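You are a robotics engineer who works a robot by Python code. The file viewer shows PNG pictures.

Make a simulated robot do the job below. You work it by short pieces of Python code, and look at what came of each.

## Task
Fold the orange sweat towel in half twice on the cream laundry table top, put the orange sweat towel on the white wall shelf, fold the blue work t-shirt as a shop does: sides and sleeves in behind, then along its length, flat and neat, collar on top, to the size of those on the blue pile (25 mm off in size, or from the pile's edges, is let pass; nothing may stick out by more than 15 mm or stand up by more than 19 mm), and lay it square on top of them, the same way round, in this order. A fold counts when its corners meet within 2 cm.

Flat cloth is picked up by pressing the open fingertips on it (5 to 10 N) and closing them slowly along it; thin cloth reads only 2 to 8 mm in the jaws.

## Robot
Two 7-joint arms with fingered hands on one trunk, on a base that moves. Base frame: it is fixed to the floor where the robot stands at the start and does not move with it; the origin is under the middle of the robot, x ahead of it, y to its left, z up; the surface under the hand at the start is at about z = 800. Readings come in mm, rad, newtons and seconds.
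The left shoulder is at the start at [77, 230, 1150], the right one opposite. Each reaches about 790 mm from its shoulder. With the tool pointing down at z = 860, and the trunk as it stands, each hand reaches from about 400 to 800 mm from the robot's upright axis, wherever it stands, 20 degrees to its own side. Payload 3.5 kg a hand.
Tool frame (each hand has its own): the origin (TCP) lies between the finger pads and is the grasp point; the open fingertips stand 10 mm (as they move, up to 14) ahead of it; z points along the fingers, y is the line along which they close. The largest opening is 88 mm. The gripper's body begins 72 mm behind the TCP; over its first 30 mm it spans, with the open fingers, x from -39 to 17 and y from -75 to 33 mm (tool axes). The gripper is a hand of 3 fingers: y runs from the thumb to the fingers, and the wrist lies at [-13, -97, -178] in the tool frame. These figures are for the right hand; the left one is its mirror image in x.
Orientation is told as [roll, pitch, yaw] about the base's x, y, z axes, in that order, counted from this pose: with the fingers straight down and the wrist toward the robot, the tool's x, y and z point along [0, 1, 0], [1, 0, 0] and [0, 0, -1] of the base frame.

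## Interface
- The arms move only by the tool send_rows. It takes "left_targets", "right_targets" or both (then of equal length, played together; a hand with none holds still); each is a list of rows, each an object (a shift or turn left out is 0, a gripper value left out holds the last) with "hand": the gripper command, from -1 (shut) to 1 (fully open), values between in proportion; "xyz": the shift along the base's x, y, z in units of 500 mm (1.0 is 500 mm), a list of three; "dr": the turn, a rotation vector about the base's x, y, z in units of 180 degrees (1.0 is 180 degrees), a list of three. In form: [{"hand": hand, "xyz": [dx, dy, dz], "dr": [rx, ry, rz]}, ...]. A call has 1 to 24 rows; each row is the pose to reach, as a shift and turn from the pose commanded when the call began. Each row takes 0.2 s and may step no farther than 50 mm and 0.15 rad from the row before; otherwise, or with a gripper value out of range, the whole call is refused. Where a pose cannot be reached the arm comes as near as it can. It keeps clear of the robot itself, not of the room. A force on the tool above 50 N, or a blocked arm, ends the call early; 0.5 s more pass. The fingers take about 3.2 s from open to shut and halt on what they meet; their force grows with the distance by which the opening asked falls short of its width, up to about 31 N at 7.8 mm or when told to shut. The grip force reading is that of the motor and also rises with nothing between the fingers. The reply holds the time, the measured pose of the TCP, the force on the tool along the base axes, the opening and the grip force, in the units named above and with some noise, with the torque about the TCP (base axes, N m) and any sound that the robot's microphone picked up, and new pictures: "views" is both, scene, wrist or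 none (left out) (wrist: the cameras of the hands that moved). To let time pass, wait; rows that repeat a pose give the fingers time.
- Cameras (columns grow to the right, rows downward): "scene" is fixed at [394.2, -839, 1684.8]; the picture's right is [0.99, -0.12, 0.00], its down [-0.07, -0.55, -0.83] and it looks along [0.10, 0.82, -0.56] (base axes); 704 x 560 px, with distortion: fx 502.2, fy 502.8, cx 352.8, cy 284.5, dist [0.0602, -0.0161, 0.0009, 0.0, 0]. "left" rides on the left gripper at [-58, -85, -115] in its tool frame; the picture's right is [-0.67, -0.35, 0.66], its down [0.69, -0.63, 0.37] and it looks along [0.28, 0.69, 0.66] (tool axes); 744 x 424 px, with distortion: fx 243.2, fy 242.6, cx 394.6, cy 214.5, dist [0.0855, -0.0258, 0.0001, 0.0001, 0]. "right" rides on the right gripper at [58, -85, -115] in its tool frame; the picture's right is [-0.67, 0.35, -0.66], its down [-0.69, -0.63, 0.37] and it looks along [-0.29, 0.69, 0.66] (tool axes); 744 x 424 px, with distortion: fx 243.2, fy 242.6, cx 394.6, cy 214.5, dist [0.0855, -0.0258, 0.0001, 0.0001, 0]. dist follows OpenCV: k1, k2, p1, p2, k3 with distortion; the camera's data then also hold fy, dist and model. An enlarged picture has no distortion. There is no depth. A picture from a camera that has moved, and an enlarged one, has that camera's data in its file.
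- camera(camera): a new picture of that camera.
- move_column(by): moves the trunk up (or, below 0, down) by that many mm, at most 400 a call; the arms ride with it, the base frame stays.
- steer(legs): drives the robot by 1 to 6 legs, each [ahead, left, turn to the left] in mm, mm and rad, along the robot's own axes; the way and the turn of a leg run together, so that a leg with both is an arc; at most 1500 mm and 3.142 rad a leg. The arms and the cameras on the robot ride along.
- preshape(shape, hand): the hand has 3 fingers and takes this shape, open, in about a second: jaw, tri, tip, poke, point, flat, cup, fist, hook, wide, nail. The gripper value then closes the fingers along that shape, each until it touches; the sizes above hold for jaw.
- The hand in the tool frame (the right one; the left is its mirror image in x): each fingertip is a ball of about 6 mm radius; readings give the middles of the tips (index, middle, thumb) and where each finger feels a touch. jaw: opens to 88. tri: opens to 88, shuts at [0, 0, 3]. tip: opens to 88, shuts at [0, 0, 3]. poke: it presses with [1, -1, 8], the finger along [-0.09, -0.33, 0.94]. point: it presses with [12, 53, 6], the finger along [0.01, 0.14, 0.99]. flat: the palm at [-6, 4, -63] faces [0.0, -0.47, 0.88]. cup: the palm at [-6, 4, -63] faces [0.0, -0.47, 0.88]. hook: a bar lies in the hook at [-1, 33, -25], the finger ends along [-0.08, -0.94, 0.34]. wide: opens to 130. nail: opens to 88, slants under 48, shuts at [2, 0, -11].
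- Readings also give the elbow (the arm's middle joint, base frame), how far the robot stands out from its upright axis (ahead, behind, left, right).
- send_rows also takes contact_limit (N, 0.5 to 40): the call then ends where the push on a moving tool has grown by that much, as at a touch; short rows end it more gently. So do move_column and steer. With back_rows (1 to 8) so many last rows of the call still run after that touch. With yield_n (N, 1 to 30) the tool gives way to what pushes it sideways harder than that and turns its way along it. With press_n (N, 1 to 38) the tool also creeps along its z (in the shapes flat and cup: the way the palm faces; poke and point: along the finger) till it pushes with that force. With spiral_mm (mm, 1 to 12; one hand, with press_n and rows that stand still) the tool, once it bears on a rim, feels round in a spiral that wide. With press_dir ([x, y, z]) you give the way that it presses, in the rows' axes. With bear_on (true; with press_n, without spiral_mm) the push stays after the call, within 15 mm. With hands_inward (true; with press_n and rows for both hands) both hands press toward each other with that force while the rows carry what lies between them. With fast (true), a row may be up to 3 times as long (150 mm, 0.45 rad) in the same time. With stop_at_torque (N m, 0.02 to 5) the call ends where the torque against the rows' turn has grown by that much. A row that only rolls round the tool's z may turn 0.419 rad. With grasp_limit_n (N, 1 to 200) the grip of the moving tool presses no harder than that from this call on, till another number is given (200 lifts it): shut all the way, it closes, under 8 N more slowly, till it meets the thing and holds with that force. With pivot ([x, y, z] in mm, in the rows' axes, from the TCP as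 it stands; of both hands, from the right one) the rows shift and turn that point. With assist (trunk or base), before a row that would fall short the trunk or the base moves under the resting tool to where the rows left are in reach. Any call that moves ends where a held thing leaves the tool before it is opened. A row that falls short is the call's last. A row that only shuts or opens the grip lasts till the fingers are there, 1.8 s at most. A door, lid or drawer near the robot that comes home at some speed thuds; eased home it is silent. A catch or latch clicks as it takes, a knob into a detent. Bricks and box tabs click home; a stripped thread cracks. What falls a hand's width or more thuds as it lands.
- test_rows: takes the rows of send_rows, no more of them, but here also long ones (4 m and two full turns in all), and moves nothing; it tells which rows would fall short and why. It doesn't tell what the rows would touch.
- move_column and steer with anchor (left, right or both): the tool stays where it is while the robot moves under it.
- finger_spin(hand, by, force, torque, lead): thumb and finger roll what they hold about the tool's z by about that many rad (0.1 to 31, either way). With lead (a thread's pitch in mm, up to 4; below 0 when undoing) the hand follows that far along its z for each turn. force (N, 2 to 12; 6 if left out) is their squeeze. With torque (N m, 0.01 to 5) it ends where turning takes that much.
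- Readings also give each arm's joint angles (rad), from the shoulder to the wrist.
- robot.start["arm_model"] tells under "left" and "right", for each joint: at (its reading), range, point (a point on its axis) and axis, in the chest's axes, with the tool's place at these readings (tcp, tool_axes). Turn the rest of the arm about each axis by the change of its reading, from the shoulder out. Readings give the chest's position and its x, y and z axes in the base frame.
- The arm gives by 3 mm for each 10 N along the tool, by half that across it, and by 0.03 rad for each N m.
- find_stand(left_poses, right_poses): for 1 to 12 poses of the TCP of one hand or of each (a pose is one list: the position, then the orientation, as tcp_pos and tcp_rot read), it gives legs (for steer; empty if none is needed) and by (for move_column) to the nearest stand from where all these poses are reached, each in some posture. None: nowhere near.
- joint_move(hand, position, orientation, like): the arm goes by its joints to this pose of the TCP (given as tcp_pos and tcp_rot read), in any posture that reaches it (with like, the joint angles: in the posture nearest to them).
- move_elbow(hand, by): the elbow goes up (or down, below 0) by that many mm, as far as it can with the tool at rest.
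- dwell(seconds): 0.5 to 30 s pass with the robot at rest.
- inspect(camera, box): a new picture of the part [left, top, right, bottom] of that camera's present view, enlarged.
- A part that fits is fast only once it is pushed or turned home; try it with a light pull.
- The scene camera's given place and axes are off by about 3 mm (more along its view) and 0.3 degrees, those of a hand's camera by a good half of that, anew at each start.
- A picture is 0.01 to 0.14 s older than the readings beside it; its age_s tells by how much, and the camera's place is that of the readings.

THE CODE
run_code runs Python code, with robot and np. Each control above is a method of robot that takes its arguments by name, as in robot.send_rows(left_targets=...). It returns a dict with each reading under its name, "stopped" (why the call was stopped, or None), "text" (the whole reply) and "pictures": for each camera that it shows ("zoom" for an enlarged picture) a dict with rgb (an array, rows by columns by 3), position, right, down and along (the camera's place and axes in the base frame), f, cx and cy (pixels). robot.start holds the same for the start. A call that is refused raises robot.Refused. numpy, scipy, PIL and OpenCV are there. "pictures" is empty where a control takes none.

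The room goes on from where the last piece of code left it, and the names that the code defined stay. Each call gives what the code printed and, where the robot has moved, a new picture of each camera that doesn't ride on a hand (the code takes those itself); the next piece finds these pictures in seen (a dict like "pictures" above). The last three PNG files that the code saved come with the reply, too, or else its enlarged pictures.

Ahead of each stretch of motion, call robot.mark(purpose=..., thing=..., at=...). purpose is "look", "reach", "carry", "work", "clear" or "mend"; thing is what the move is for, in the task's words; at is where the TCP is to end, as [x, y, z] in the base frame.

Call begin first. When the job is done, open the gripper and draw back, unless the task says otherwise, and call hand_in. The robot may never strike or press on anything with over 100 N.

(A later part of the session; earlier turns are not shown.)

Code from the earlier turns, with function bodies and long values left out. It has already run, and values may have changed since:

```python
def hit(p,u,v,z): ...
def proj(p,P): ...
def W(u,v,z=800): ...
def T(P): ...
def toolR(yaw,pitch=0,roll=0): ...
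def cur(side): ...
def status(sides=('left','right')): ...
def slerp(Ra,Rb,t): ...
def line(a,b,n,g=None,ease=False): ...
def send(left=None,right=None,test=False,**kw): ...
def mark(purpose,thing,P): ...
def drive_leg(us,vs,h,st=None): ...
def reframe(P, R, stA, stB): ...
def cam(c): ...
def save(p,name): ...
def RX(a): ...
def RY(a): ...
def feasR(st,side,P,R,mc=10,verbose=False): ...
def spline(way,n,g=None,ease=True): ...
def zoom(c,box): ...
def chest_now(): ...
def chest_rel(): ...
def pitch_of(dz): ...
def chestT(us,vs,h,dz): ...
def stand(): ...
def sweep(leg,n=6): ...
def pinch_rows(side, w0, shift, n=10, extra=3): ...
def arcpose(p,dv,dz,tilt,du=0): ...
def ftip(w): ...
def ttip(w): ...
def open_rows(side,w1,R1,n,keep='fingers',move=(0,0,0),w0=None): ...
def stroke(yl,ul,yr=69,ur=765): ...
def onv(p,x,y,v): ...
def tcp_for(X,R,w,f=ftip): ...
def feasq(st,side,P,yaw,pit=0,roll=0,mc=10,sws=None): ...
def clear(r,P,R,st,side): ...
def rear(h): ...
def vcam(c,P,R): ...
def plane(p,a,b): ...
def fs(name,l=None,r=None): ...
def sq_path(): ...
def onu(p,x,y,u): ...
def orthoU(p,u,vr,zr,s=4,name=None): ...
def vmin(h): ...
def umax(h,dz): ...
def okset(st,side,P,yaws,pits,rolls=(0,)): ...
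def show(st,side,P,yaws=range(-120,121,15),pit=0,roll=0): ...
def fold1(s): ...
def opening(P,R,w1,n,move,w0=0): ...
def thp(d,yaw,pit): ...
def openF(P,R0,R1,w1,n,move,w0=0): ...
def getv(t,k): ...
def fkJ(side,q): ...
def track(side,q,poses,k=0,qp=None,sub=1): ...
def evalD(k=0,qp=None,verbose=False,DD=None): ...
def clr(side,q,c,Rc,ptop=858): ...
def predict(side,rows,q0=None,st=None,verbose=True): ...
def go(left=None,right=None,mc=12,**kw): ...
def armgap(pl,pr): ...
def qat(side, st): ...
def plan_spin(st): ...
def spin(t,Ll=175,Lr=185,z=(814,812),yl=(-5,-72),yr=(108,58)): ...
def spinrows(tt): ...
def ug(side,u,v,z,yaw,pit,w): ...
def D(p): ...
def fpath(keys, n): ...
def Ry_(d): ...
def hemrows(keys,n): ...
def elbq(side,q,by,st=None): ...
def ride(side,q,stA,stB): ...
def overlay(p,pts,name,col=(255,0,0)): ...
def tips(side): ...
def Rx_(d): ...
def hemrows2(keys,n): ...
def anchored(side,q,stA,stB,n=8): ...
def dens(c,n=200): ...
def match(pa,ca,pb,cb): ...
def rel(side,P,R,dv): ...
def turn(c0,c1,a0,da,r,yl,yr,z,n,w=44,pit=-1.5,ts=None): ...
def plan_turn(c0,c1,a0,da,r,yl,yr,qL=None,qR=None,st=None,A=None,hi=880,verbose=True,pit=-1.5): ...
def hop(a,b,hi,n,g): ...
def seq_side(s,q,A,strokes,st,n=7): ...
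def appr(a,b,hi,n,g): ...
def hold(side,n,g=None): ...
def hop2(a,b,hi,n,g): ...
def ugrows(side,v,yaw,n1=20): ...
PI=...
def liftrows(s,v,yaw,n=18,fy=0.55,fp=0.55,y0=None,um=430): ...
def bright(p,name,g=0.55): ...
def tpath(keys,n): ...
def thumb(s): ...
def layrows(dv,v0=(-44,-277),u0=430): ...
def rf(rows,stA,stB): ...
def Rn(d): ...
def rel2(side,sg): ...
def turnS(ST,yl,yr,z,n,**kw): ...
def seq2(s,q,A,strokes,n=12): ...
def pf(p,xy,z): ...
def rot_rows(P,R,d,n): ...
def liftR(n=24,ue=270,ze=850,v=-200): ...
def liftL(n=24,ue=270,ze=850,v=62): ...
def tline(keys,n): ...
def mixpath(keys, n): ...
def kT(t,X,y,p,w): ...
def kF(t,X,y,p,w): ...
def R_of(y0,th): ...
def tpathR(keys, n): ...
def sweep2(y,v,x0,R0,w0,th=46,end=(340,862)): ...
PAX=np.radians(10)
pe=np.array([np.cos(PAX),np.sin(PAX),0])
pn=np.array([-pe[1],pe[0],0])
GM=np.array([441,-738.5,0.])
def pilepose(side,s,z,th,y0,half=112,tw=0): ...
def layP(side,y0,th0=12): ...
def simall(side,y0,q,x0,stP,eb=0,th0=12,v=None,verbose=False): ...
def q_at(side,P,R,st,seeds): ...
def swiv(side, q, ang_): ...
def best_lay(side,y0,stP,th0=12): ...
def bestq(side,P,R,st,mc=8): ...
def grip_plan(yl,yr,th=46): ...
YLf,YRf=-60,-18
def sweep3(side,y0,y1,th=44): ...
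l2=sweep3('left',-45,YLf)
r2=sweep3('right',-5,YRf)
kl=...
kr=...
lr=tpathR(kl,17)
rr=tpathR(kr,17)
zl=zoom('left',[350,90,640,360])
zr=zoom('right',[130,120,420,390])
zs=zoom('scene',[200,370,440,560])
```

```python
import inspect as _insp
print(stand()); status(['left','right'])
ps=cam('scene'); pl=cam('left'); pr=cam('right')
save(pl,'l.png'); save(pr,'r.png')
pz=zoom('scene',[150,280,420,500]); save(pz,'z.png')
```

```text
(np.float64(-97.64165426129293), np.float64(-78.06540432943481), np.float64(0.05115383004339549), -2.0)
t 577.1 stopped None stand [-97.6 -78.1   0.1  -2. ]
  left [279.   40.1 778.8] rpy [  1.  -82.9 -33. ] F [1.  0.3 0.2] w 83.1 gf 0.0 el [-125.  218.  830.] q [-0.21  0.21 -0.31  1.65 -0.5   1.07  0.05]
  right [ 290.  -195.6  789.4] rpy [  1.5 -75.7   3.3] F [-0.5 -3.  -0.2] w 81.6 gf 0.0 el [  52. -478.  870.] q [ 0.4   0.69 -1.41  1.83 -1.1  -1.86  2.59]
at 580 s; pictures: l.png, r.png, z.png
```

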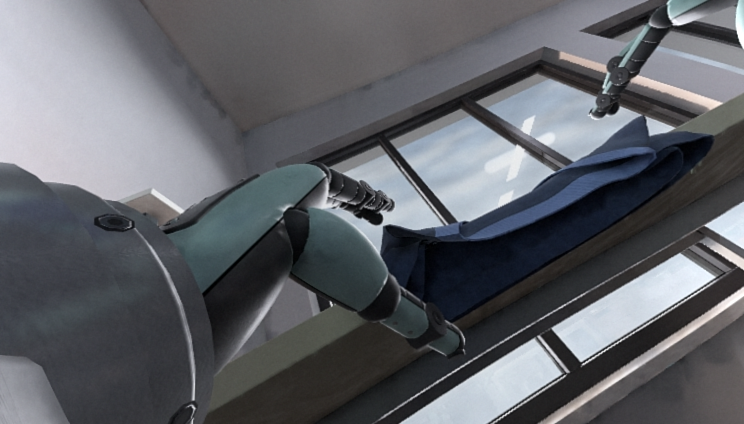

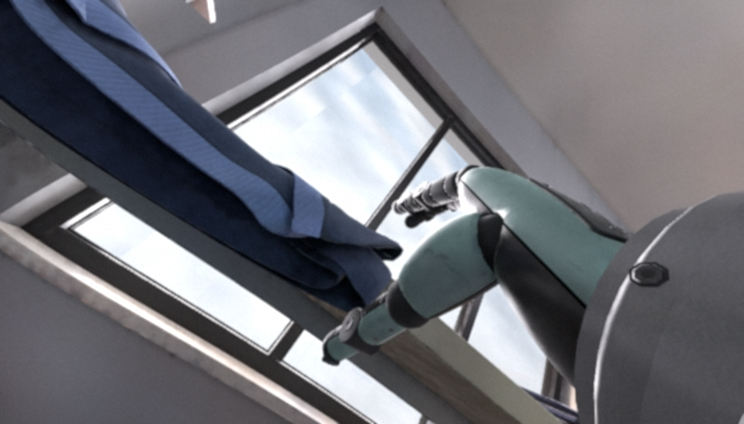

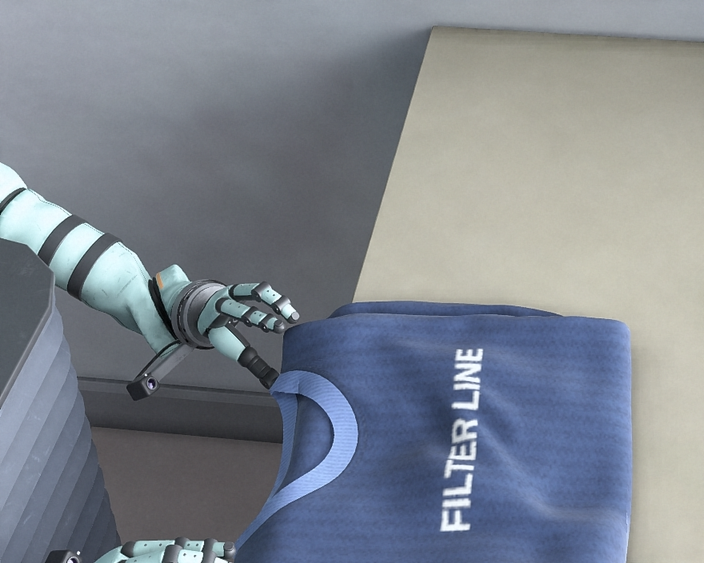

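```python
save(ps,'s.png')
a=zoom('left',[360,100,744,380]); save(a,'a.png')
b=zoom('right',[120,110,480,400]); save(b,'b.png')
print(thumb('left'),thumb('right'))
```

```text
[275.75967906  42.26241346 731.06927024] [ 280.33426883 -196.08023699  743.26760641]
at 582 s; pictures: s.png, a.png, b.png
```

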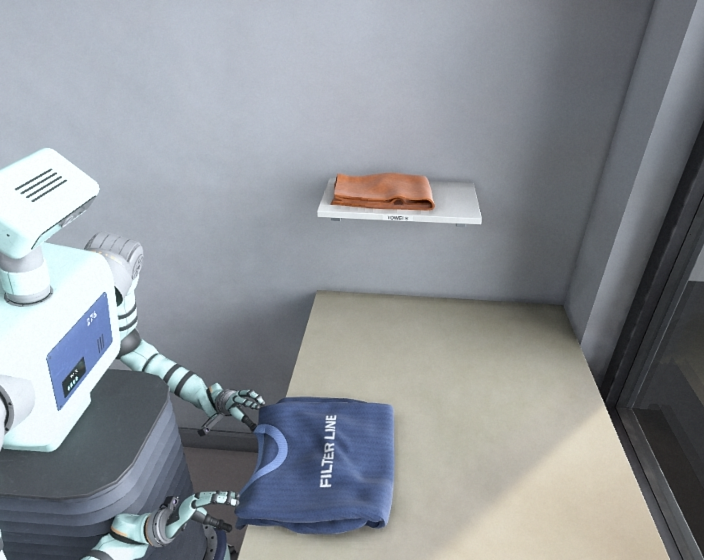

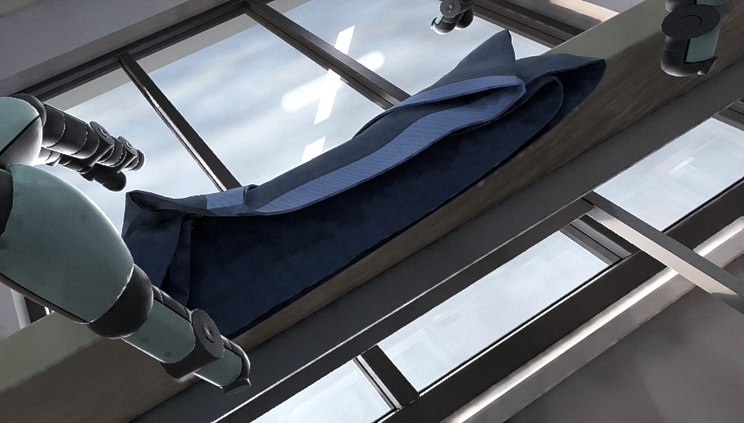

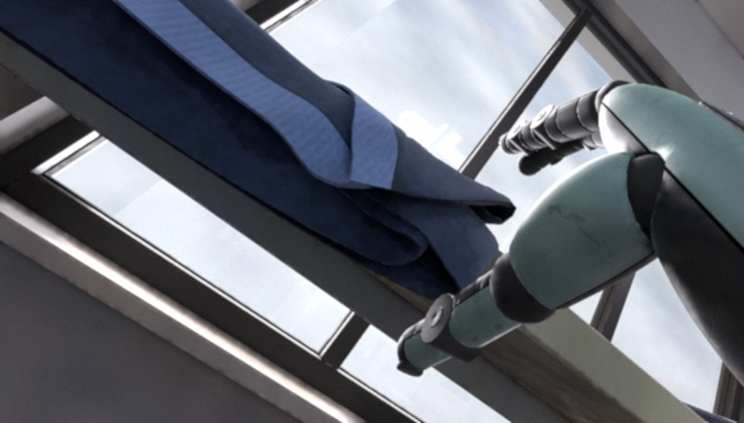

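```python
tl,tr=thumb('left'),thumb('right')
kl=[(0,tl,-33,-83,85),(0.3,(300,39,728),-34,-84,86),(0.62,(322,35,729),-35,-84,86),(1,(321,34,753),-38,-80,86)]
kr=[(0,tr,3,-76,84),(0.3,(299,-195,739),2,-78,86),(0.62,(319,-193,740),0,-78,86),(1,(319,-193,763),-3,-76,86)]
L=tpath(kl,8); Rr=tpath(kr,8)
mark('reach','blue work t-shirt',L[-1][0])
ok=go(left=L,right=Rr,mc=-5)
print(thumb('left'),thumb('right'))
a=zoom('left',[340,100,744,380]); save(a,'a.png')
b=zoom('right',[100,110,480,400]); save(b,'b.png')
```

```text
pred left {'table': 100, 'pile': 738, 'shelf': 386, 'wall': 228, 'jm': 0.62} j 2 E [-80. 242. 825.] q [-0.06  0.29 -0.33  1.68 -0.47  0.87  0.26] step 0.09
 pred right {'table': 147, 'pile': 262, 'shelf': 646, 'wall': 684, 'jm': 0.4} j 7 E [  65. -457.  863.] q [ 0.44  0.61 -1.31  1.83 -1.   -1.87  2.47] step 0.05
every row is in reach
t 584.7 stopped None stand [-97.6 -78.1   0.1  -2. ]
  left [325.8  30.2 801.9] rpy [ -0.2 -80.  -37.6] F [ 1.3 -0.2 -0.2] w 80.7 gf 0.0 el [-81. 242. 826.] q [-0.06  0.29 -0.33  1.68 -0.46  0.88  0.25]
  right [ 328.5 -193.9  811.5] rpy [ -1.  -76.   -1.6] F [ 0.2 -1.1 -0.1] w 84.9 gf 0.0 el [  67. -459.  865.] q [ 0.44  0.62 -1.32  1.83 -1.   -1.87  2.47]
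[320.8934769   33.89557469 755.61304129] [ 318.65850993 -193.62195236  763.71875061]
at 585 s; pictures: scene, a.png, b.png
```

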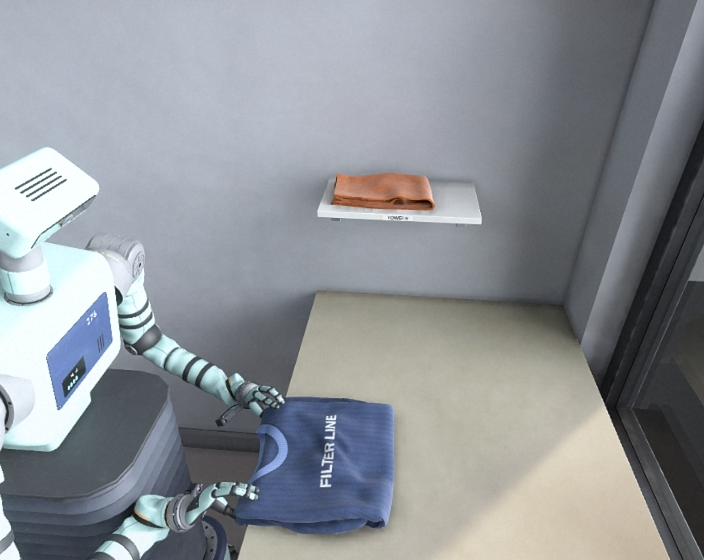

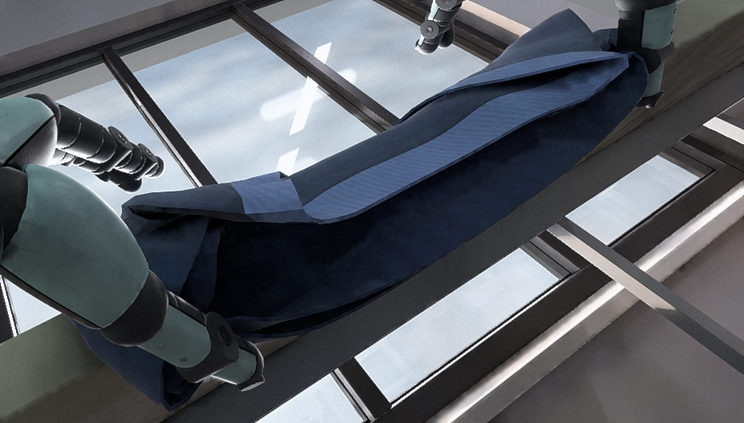

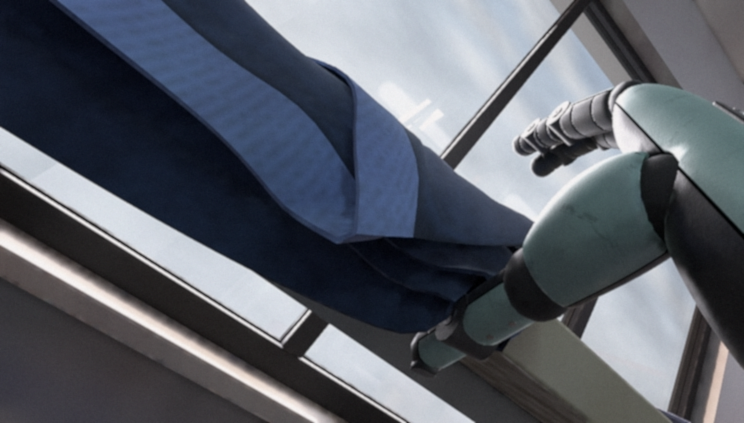

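```python
tl,tr=thumb('left'),thumb('right')
kl=[(0,(321,34,753),-38,-80,86),(0.5,(310,33,777),-42,-72,86),(1,(302,33,799),-46,-64,86)]
kr=[(0,(319,-193,763),-3,-76,86),(0.5,(318,-193,781),-6,-70,86),(1,(316,-193,799),-10,-62,86)]
L=tpath(kl,6); Rr=tpath(kr,6)
mark('reach','blue work t-shirt',L[-1][0])
ok=go(left=L,right=Rr,mc=-5)
print(thumb('left'),thumb('right'))
a=zoom('left',[300,100,744,400]); save(a,'a.png')
b=zoom('right',[60,90,480,400]); save(b,'b.png')
c=zoom('scene',[190,370,410,550]); save(c,'c.png')
```

```text
pred left {'table': 96, 'pile': 743, 'shelf': 348, 'wall': 140, 'jm': 0.46} j 4 E [-57. 329. 863.] q [-0.01  0.62 -0.46  2.05 -0.37  0.3   0.69] step 0.11
 pred right {'table': 145, 'pile': 260, 'shelf': 586, 'wall': 662, 'jm': 0.43} j 4 E [  66. -453.  862.] q [ 0.43  0.6  -1.19  2.09 -0.69 -1.87  2.14] step 0.06
every row is in reach
t 586.8 stopped None stand [-97.6 -78.1   0.1  -2. ]
  left [316.1  19.1 844.4] rpy [ -0.5 -63.9 -45.7] F [-0.2  1.3 -0.6] w 80.7 gf 0.1 el [-56. 331. 863.] q [-0.    0.63 -0.46  2.05 -0.36  0.3   0.69]
  right [ 337.1 -196.5  843.8] rpy [  0.3 -61.9 -10.3] F [-0.2 -1.2 -0.4] w 84.9 gf 0.0 el [  63. -451.  860.] q [ 0.42  0.59 -1.18  2.09 -0.71 -1.86  2.13]
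[302.99873462  32.48958472 801.63214244] [ 316.27439026 -192.68563857  799.86191197]
at 587 s; pictures: scene, a.png, b.png, c.png
```

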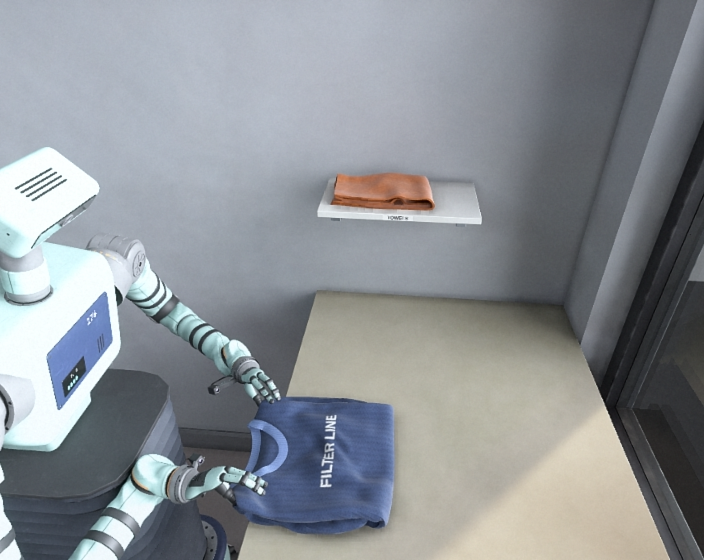

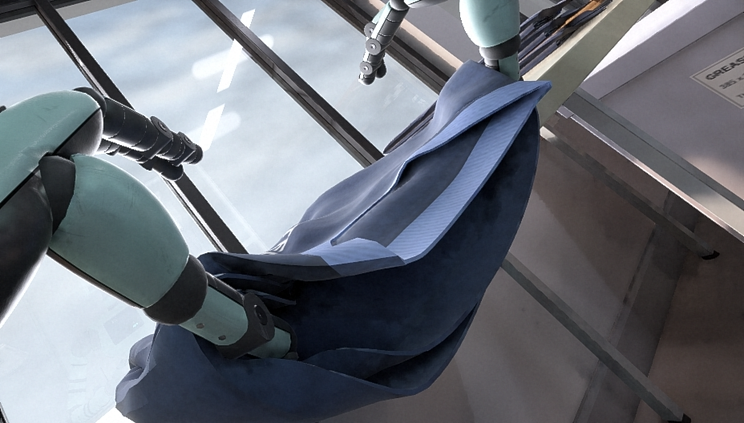

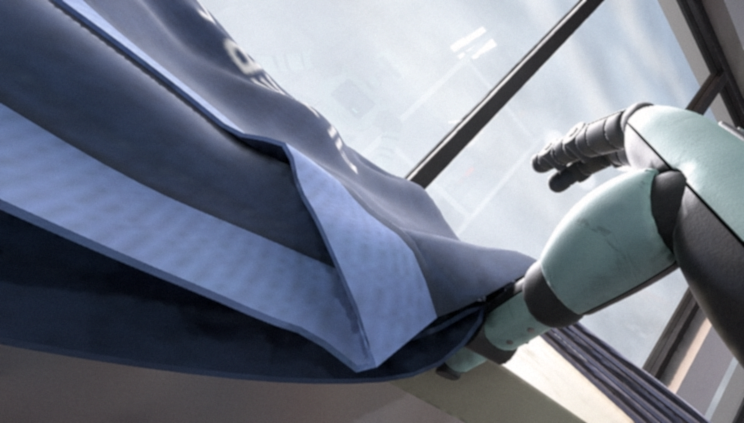

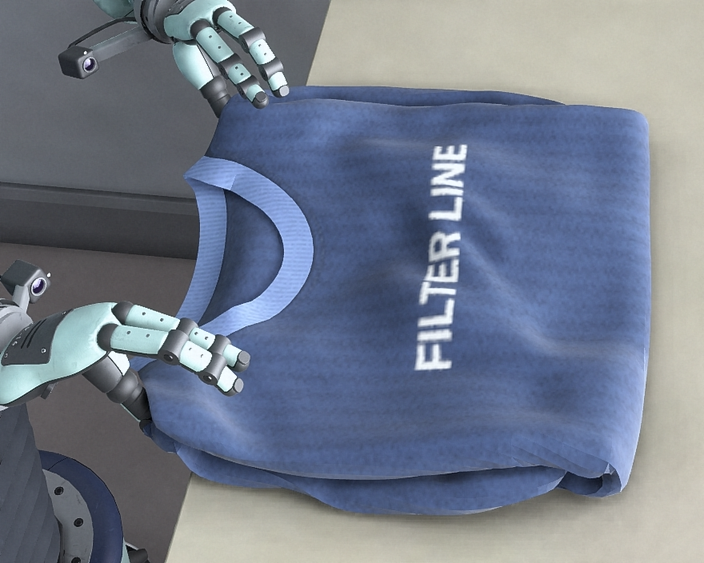

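```python
pl=cam('left'); bright(pl,'l.png',0.6)
a=zoom('left',[340,220,600,424]); bright(a,'a.png',0.6)
c=zoom('scene',[225,375,305,445]); bright(c,'c.png',0.7)
```

```text
at 587 s; pictures: l.png, a.png, c.png
```

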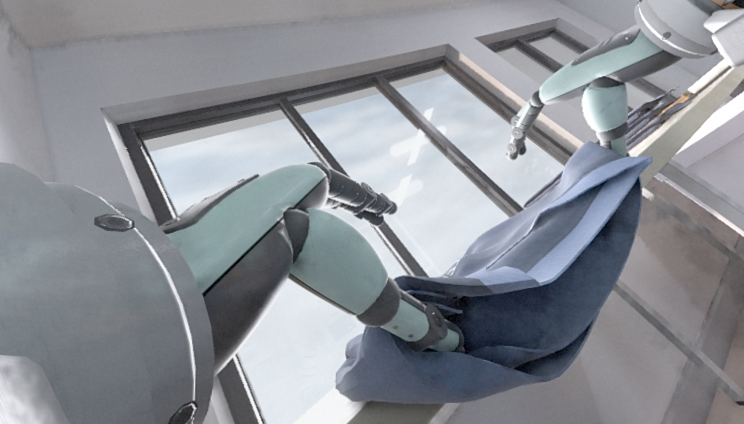

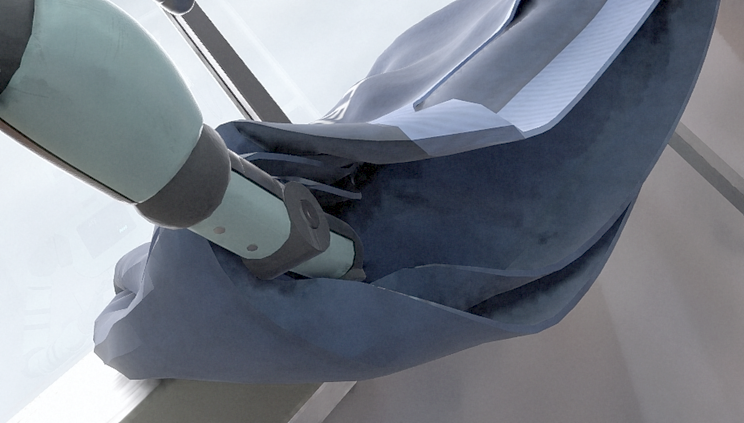

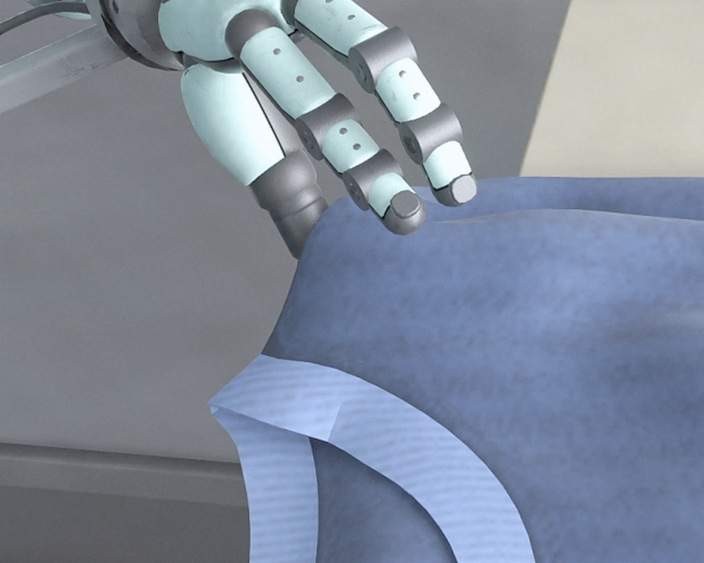

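```python
pr=cam('right'); 
tl=thumb('left'); print(proj(pr,W(tl)) if True else 0)
bright(pr,'r.png',0.6)
b=zoom('right',[0,0,260,220]); bright(b,'b.png',0.6)
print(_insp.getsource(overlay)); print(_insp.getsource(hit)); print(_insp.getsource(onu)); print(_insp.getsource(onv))
```

```text
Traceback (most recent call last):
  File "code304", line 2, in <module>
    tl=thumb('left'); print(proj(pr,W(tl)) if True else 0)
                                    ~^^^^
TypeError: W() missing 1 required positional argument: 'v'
at 587 s; pictures: none, as the robot has not moved
```

```python
pr=cam('right'); 
bright(pr,'r.png',0.6)
b=zoom('right',[0,0,260,220]); bright(b,'b.png',0.6)
```

```text
at 587 s; pictures: r.png, b.png
```

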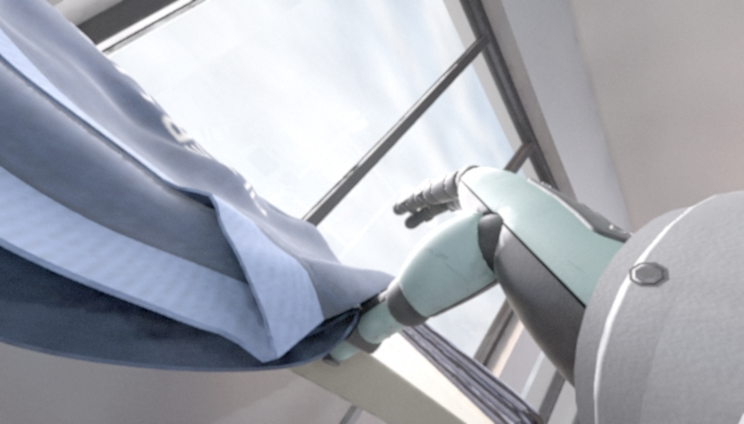

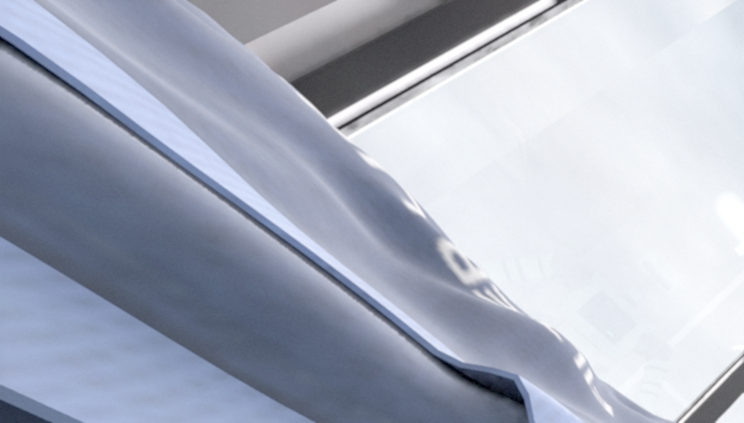

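```python
b=zoom('right',[260,250,460,420]); bright(b,'b.png',0.6)
pl=cam('left'); 
print(T(pl['position']),T(pr['position']))
# earlier scene-independent picture of the underside
pts=[(u,v,776) for u in (329,350,370) for v in (-300,-400,-500,-600)]
overlay(pl,pts,'l.png')
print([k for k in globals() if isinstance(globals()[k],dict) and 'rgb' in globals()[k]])
```

```text
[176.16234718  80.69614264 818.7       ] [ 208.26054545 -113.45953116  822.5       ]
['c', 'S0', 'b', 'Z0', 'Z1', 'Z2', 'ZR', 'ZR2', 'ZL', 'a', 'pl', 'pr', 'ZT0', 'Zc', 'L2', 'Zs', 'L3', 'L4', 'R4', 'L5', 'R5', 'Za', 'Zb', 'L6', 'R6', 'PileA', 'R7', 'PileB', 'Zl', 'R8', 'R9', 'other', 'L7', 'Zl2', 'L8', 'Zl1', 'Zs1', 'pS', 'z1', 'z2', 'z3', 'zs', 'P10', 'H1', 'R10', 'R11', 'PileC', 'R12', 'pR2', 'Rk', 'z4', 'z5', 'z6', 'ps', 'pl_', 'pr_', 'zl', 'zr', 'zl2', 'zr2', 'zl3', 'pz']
at 587 s; pictures: b.png, l.png
```

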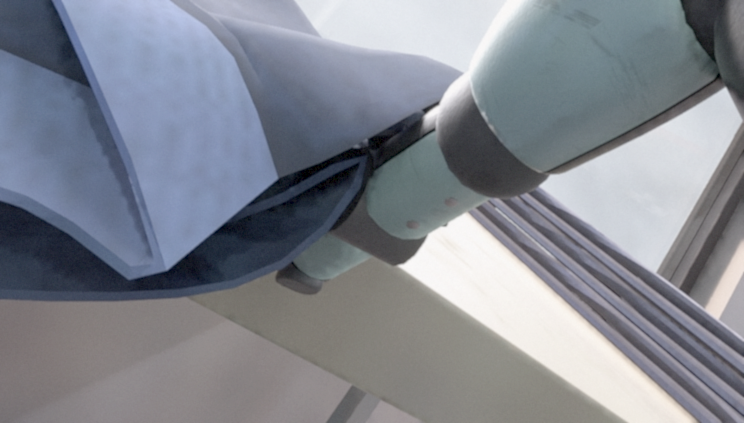

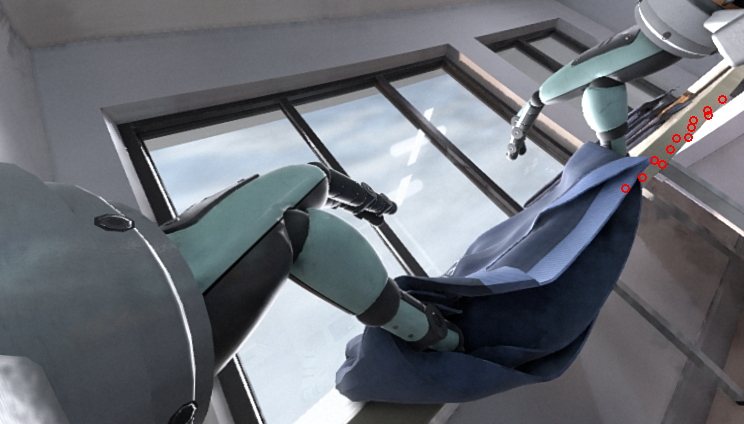

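```python
RRp=R_of(-18,28)
kr=[(0,(316,-193,799),toolR(-10,-62),86),(0.3,(316,-193,806),slerp(toolR(-10,-62),RRp,0.2),60),(0.65,(317,-193,811),slerp(toolR(-10,-62),RRp,0.65),30),(1,(317,-193,812),RRp,2)]
Rr=tpathR(kr,17); Rr+= [(Rr[-1][0],Rr[-1][1],-1)]*3
kl=[(0,(302,33,799),-46,-64,86),(0.3,(280,36,792),-42,-70,86),(0.52,(263,39,775),-38,-76,86),(0.78,(264,40,742),-35,-82,86),(1,(278,40,727),-34,-85,86)]
L=tpath(kl,12); L+=[L[-1]]*8
predict('left',L); predict('right',Rr); send(left=L,right=Rr,test=True)
print(Rr[-1][0], ftip if False else '')
```

```text
pred left {'table': 104, 'pile': 753, 'shelf': 356, 'wall': 147, 'jm': 0.46} j 4 E [-116.  220.  829.] q [-0.17  0.22 -0.32  1.59 -0.53  1.15  0.04] step 0.1
 pred right {'table': 146, 'pile': 267, 'shelf': 530, 'wall': 631, 'jm': 0.33} j 4 E [  42. -403.  834.] q [ 0.34  0.4  -0.99  2.19 -0.27 -2.03  1.76] step 0.04
every row is in reach
[ 321.66964425 -193.43340291  817.94109287]
at 587 s; pictures: scene
```

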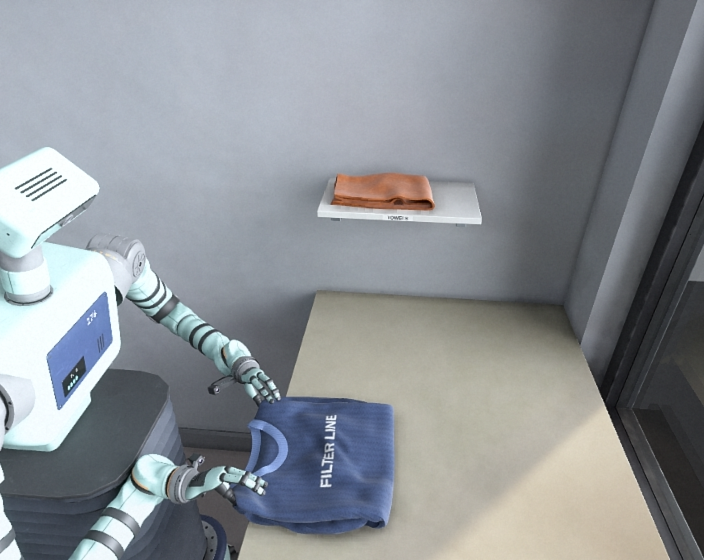

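```python
mark('mend','blue work t-shirt',L[-1][0])
ok=go(left=L,right=Rr,mc=14,grasp_limit_n=12)
print(thumb('left'),thumb('right'))
pl=cam('left'); bright(pl,'l.png',0.7)
b=zoom('right',[160,130,520,400]); bright(b,'b.png',0.7)
c=zoom('scene',[190,370,410,550]); save(c,'c.png')
```

```text
pred left {'table': 104, 'pile': 753, 'shelf': 356, 'wall': 147, 'jm': 0.46} j 4 E [-116.  220.  829.] q [-0.17  0.22 -0.32  1.59 -0.53  1.15  0.04] step 0.1
 pred right {'table': 146, 'pile': 267, 'shelf': 530, 'wall': 631, 'jm': 0.33} j 4 E [  42. -403.  834.] q [ 0.34  0.4  -0.99  2.19 -0.27 -2.03  1.76] step 0.04
every row is in reach
t 591.5 stopped None stand [-97.6 -78.1   0.1  -2. ]
  left [280.4  38.9 775.9] rpy [  0.8 -85.  -34.9] F [-0.3  1.2  0.8] w 80.7 gf 0.1 el [-113.  222.  828.] q [-0.17  0.22 -0.32  1.59 -0.52  1.15  0.03]
  right [ 321.7 -193.3  818.4] rpy [-10.6 -37.2  -9.6] F [ 2.  -2.4  2. ] w 8.1 gf 11.9 el [  45. -404.  834.] q [ 0.35  0.4  -1.    2.18 -0.27 -2.04  1.78]
[278.73617348  40.10556862 729.25432822] [ 314.70420397 -192.47036958  810.57837511]
at 592 s; pictures: scene, l.png, b.png, c.png
```

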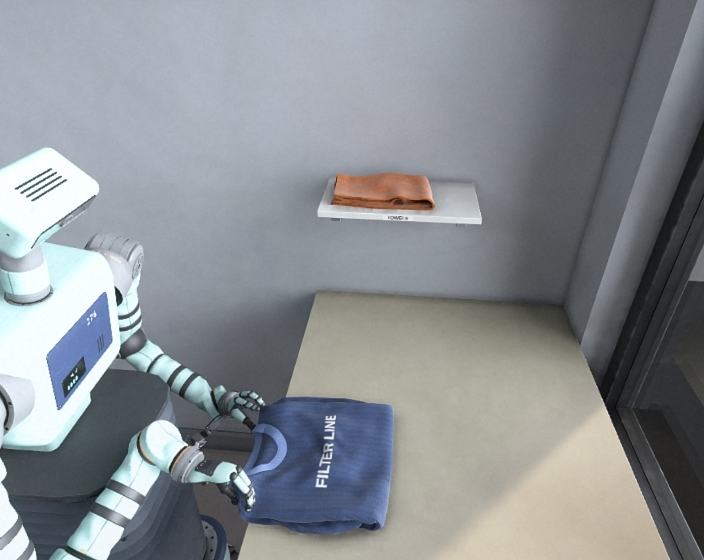

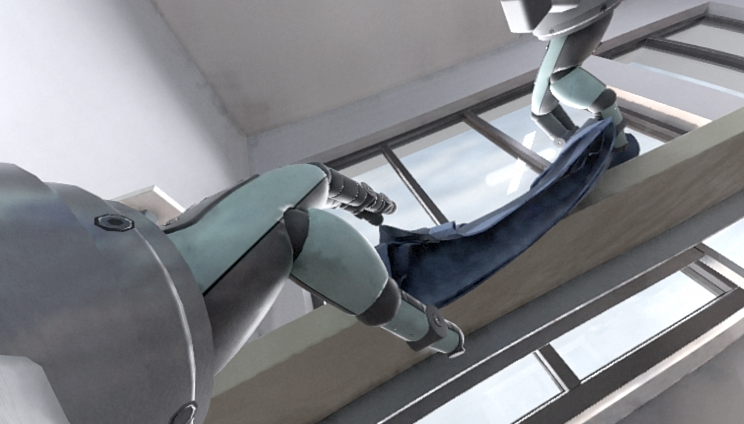

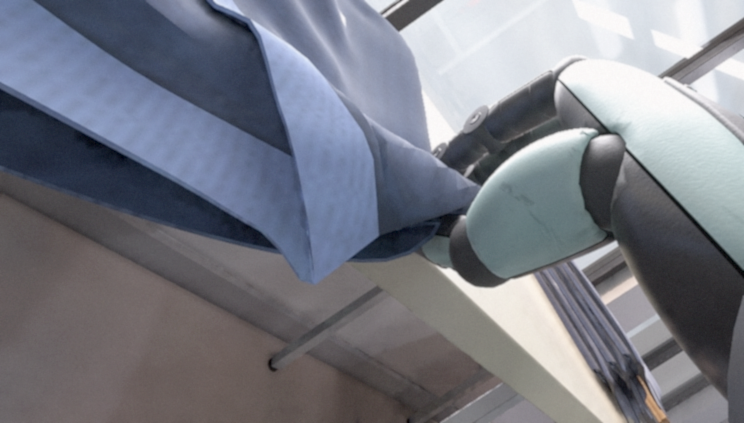

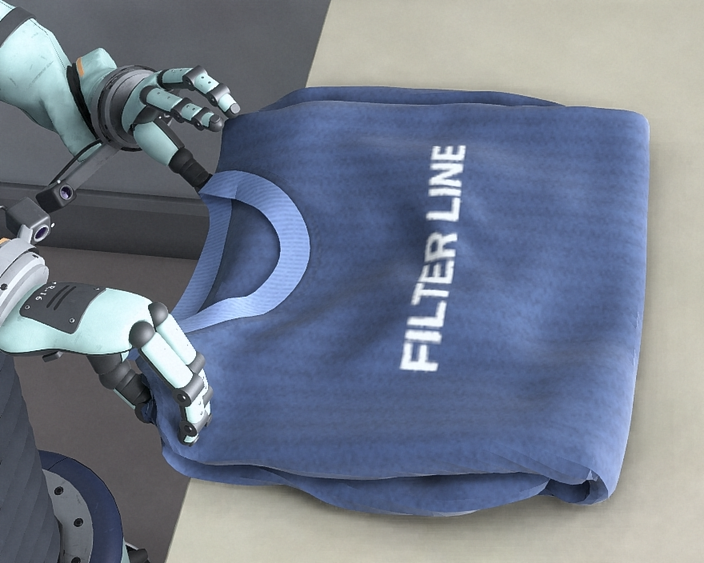

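```python
a=zoom('left',[340,170,600,370]); bright(a,'a.png',0.55)
pl=cam('left')
print(T(pl['position']))
pts=[(329,v,z) for z in (776,801) for v in (100,50,0,-50,-100,-200)]
overlay(pl,pts,'l.png')
# underside / apron lines
for x,y in [(560,292),(560,305),(560,318),(560,330),(650,248),(650,262),(650,275)]:
    print((x,y),'z776',np.round(T(hit(pl,x,y,776))))
```

```text
[146.09309931  59.79637391 701.1       ]
(560, 292) z776 [ 622. -231.  776.]
(560, 305) z776 [ 760. -292.  776.]
(560, 318) z776 [ 989. -393.  776.]
(560, 330) z776 [1393. -571.  776.]
(650, 248) z776 [ 650. -461.  776.]
(650, 262) z776 [ 837. -616.  776.]
(650, 275) z776 [1166. -886.  776.]
at 592 s; pictures: a.png, l.png
```

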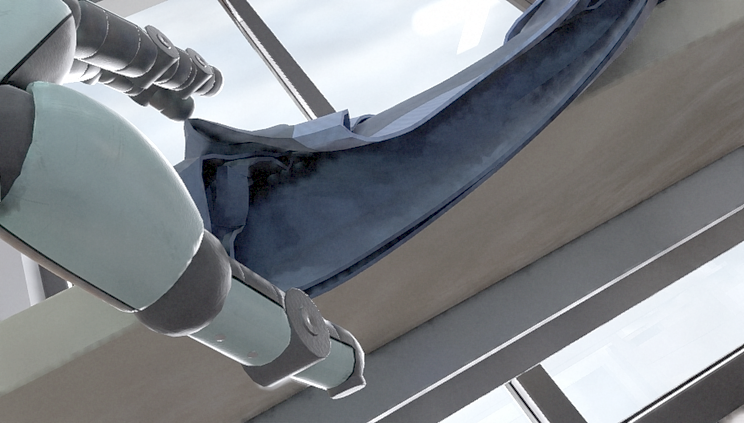

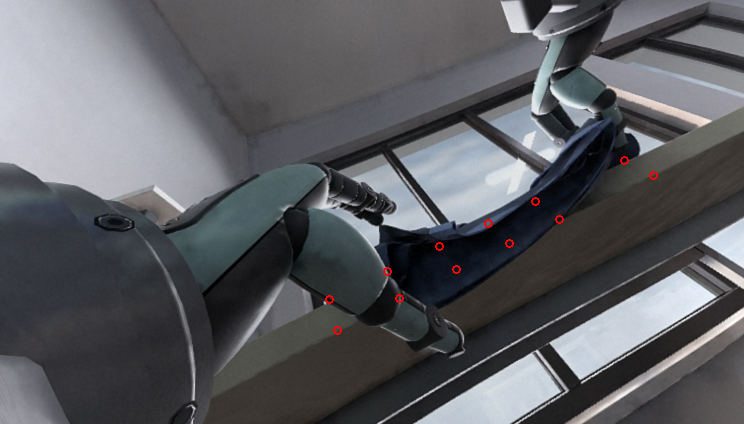

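```python
for x,y in [(305,297),(350,275),(400,245),(450,205),(520,150),(600,70)]:
    print((x,y),[np.round(onu(a,x,y,u)) for u in (295,305,315)])
print(np.round(onu(a,188,122,285)),np.round(onu(a,188,122,295)))
```

```text
(305, 297) [array([295.,  36., 747.]), array([305.,  34., 750.]), array([315.,  32., 753.])]
(350, 275) [array([295.,  21., 747.]), array([305.,  19., 750.]), array([315.,  16., 753.])]
(400, 245) [array([295.,   4., 747.]), array([305.,   0., 751.]), array([315.,  -3., 754.])]
(450, 205) [array([295., -16., 751.]), array([305., -21., 754.]), array([315., -26., 758.])]
(520, 150) [array([295., -47., 756.]), array([305., -54., 760.]), array([315., -61., 763.])]
(600, 70) [array([295., -92., 768.]), array([ 305., -102.,  773.]), array([ 315., -112.,  777.])]
[285.  43. 812.] [295.  41. 820.]
at 592 s; pictures: none, as the robot has not moved
```

```python
kl=[(0,(279,40,728),-35,-85,86),(0.2,(309,35,728),-30,-87,86),(0.42,(336,31,731),-27,-88,86),(0.55,(333,31,743),-27,-88,86),(0.7,(321,31,753),-28,-86,86),(0.85,(311,31,767),-31,-82,86),(1,(306,32,783),-35,-76,86)]
L=tpath(kl,13)
mark('mend','blue work t-shirt',L[-1][0])
ok=go(left=L,mc=14)
print(thumb('left'))
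a=zoom('left',[320,150,620,420]); bright(a,'a.png',0.6)
pl=cam('left'); bright(pl,'l.png',0.7)
```

```text
pred left {'table': 116, 'pile': 714, 'shelf': 386, 'wall': 223, 'jm': 0.5} j 2 E [-107.  247.  832.] q [-0.15  0.31 -0.35  1.9  -0.42  0.61  0.33] step 0.12
every row is in reach
t 594.5 stopped None stand [-97.6 -78.1   0.1  -2. ]
  left [313.6  26.5 831.8] rpy [  0.5 -76.1 -35.6] F [ 0.7 -0.1 -0.2] w 80.7 gf 0.0 el [-92. 275. 839.] q [-0.1   0.42 -0.44  1.91 -0.13  0.6   0.09]
[306.03993419  31.92955917 786.03745231]
at 595 s; pictures: scene, a.png, l.png
```

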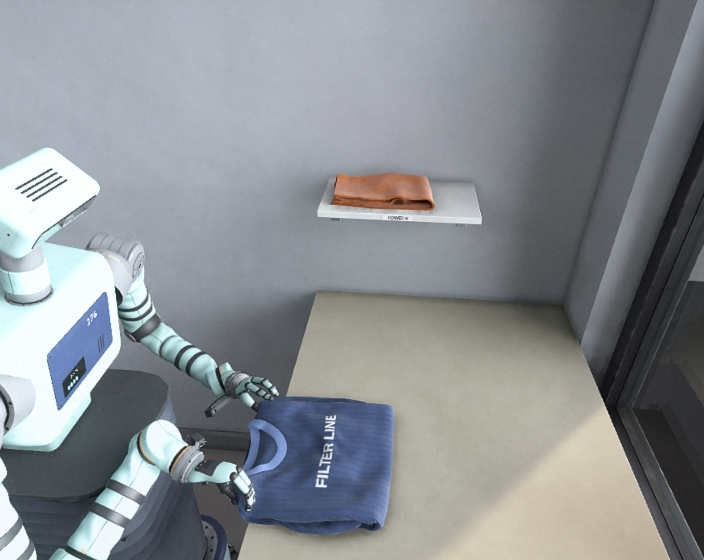

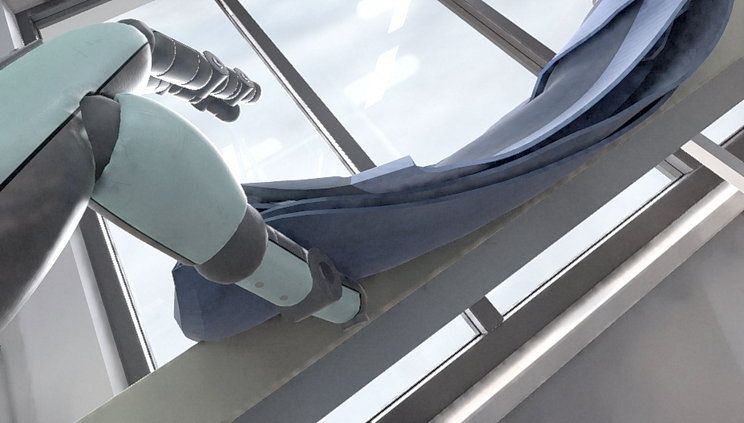

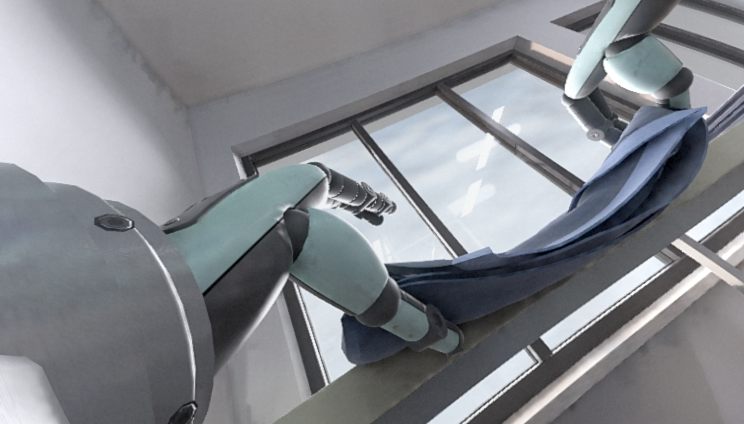

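```python
RLp=R_of(-60,28); Rm_=toolR(-44,-66)
kl=[(0,(306,32,783),toolR(-35,-76),86),(0.25,(304,33,799),Rm_,68),(0.62,(303,33,808),slerp(Rm_,RLp,0.55),34),(1,(304,33,812),RLp,2)]
L=tpathR(kl,18); L+=[(L[-1][0],L[-1][1],-1)]*3
mark('reach','blue work t-shirt',L[-1][0])
ok=go(left=L,mc=14,grasp_limit_n=12)
print(thumb('left'))
pl=cam('left'); bright(pl,'l.png',0.7)
a=zoom('left',[320,150,620,420]); bright(a,'a.png',0.6)
c=zoom('scene',[190,370,410,550]); save(c,'c.png')
```

```text
pred left {'table': 60, 'pile': 740, 'shelf': 286, 'wall': 59, 'jm': 0.48} j 4 E [ 38. 411. 954.] q [ 0.34  1.06 -0.83  2.    0.24  0.29  0.82] step 0.07
every row is in reach
t 600.0 stopped None stand [-97.6 -78.1   0.1  -2. ]
  left [308.6  30.3 818. ] rpy [-34.4 -43.9 -31.4] F [1.4 0.3 2.9] w 9.0 gf 11.8 el [ 39. 409. 952.] q [ 0.34  1.05 -0.83  2.    0.25  0.29  0.81]
[302.33934441  32.79068095 809.32319187]
at 600 s; pictures: scene, l.png, a.png, c.png
```

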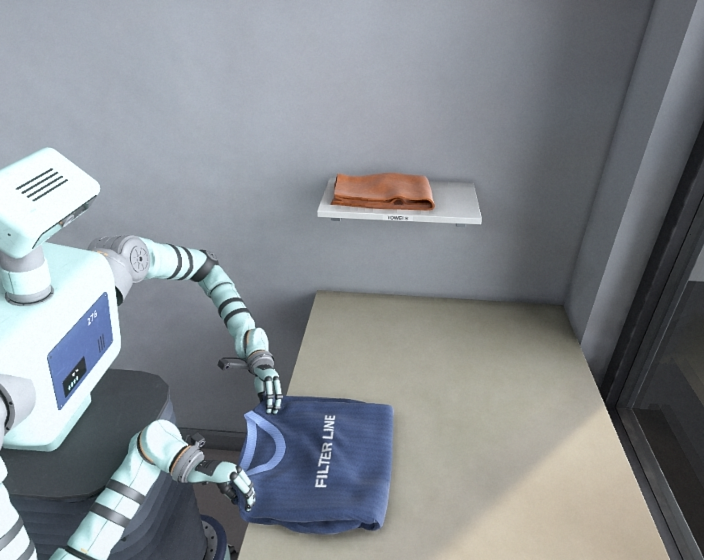

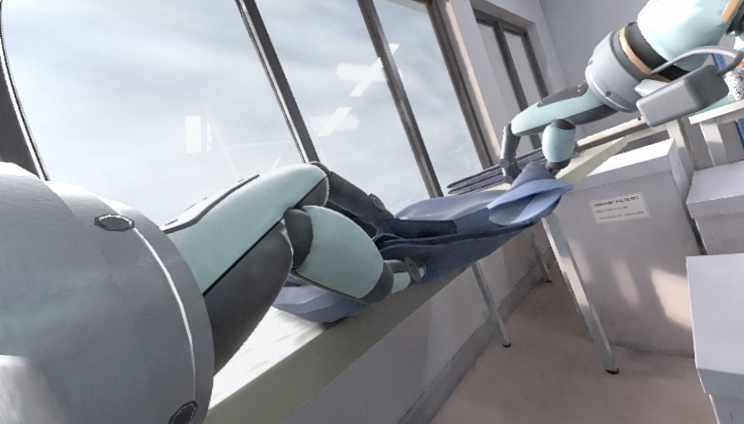

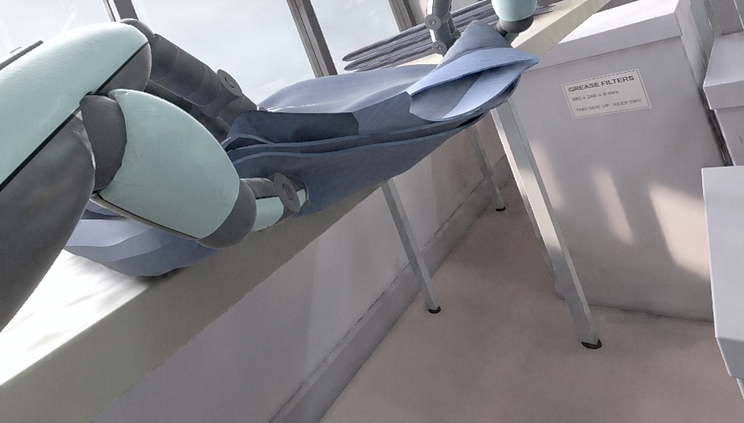

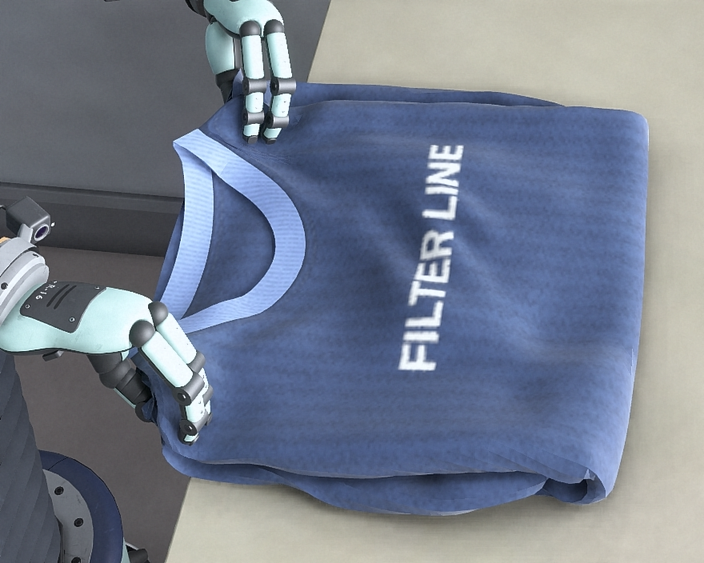

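```python
print(GM,pe,pn,PAX)
def liftrows(side,y0,Pend,th1=12,n=14):
    P,R=cur(side)
    ks=np.array([(0,P[0],P[1],P[2],28),(0.2,P[0]+18,P[1],P[2]+55,29),(0.55,Pend[0]-35,(P[1]+Pend[1])/2,1005,26),(1,*Pend,th1)]); cs=PI(ks[:,0],ks[:,1:])
    return [(cs(t)[:3],R_of(y0,cs(t)[3]),-1) for t in np.arange(1,n+1)/n]
L=liftrows('left',-60,(425,33,1160)); Rr=liftrows('right',-18,(425,-196,1160))
p1=predict('left',L); p2=predict('right',Rr)
s0=stand()
for stP in [(105,-148,-25,-50),(160,-140,-30,-115)]:
    print(stP)
    for side,y0,p in (('left',-60,p1),('right',-18,p2)):
        for eb in (0,60,120):
            q,P,R=ride(side,elbq(side,p['q'],eb,s0),s0,stP)
            Lp=layP(side,y0,12); print(side,eb,np.round(P),end=' '); predict(side,line((P,R),Lp[0],12)+Lp[1:],q,stP)
```

```text
[ 441.  -738.5    0. ] [0.98480775 0.17364818 0.        ] [-0.17364818  0.98480775  0.        ] 0.17453292519943295
 pred left {'table': 61, 'pile': 782, 'shelf': 58, 'wall': 41, 'jm': 0.37} j 4 E [ 134.  421. 1159.] q [ 1.31  1.46 -0.97  2.05  0.52  0.15  1.3 ] step 0.1
 pred right {'table': 83, 'pile': 284, 'shelf': 447, 'wall': 631, 'jm': 0.18} j 4 E [ 232. -294.  948.] q [ 1.08  0.15 -0.4   2.25  0.16 -2.3   1.23] step 0.07
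(105, -148, -25, -50)
left 0 [ 624. -273. 1111.]  pred left {'table': -11, 'pile': 106, 'shelf': 88, 'wall': 287, 'jm': 0.15} j 2 E [ 418. -206.  898.] q [ 1.29 -0.25 -1.36  1.13 -0.45 -1.45  2.14] step 0.17
left 60 [ 624. -273. 1111.]  pred left {'table': -6, 'pile': 106, 'shelf': 79, 'wall': 289, 'jm': -0.42} j 5 E [ 356. -283. 1074.] q [ 2.23 -0.47 -2.27  1.11  2.99  1.74 -1.1 ] step 0.55
left 120 [ 624. -273. 1111.]  pred left {'table': -6, 'pile': 106, 'shelf': 98, 'wall': 308, 'jm': -0.47} j 5 E [ 308. -288. 1085.] q [ 2.41 -0.61 -2.46  1.1   3.33  1.61 -0.86] step 0.29
right 0 [ 526. -481. 1112.]  pred right {'table': 0, 'pile': 15, 'shelf': 665, 'wall': 875, 'jm': 0.22} j 4 E [  97. -599.  822.] q [ 0.44  0.6   0.56  1.32  2.26 -0.9  -1.21] step 0.45
right 60 [ 526. -481. 1112.]  pred right {'table': 27, 'pile': 44, 'shelf': 665, 'wall': 875, 'jm': 0.21} j 4 E [  67. -619.  842.] q [ 0.37  0.74  0.38  1.32  2.53 -0.74 -1.41] step 0.67
right 120 [ 526. -481. 1112.]  pred right {'table': 27, 'pile': 54, 'shelf': 661, 'wall': 871, 'jm': -0.03} j 3 E [ 126. -710. 1082.] q [ 1.48  1.47 -2.2   1.33  1.27  1.44 -0.12] step 0.71
(160, -140, -30, -115)
left 0 [ 666. -310. 1046.]  pred left {'table': -14, 'pile': 106, 'shelf': 147, 'wall': 316, 'jm': 0.2} j 2 E [ 511. -270.  885.] q [ 1.68 -0.2  -1.44  1.41  0.11 -1.99  2.27] step 0.19
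left 60 [ 666. -310. 1046.]  pred left {'table': -6, 'pile': 106, 'shelf': 115, 'wall': 315, 'jm': -0.66} j 5 E [ 367. -302. 1086.] q [ 2.77 -0.43 -2.13  1.39  3.32  1.83 -1.08] step 0.74
left 120 [ 666. -310. 1046.]  pred left {'table': -6, 'pile': 106, 'shelf': 114, 'wall': 323, 'jm': -0.8} j 5 E [ 308. -290. 1087.] q [ 3.02 -0.57 -2.24  1.38  3.66  1.59 -0.82] step 0.42
right 0 [ 551. -508. 1047.]  pred right {'table': -68, 'pile': -54, 'shelf': 680, 'wall': 887, 'jm': 0.14} j 4 E [ 163. -593.  734.] q [ 0.6   0.52  0.82  1.6   1.98 -1.19 -0.72] step 0.3
right 60 [ 551. -508. 1047.]  pred right {'table': -27, 'pile': -38, 'shelf': 680, 'wall': 886, 'jm': 0.05} j 6 E [  86. -622.  769.] q [ 0.39  0.78  0.55  1.59  2.26 -0.79 -0.97] step 0.35
right 120 [ 551. -508. 1047.]  pred right {'table': -52, 'pile': -59, 'shelf': 680, 'wall': 887, 'jm': -2.17} j 6 E [ 212. -580.  732.] q [ 0.73  0.41  0.99  1.61  4.21 -4.85  1.69] step 0.49
at 600 s; pictures: none, as the robot has not moved
```

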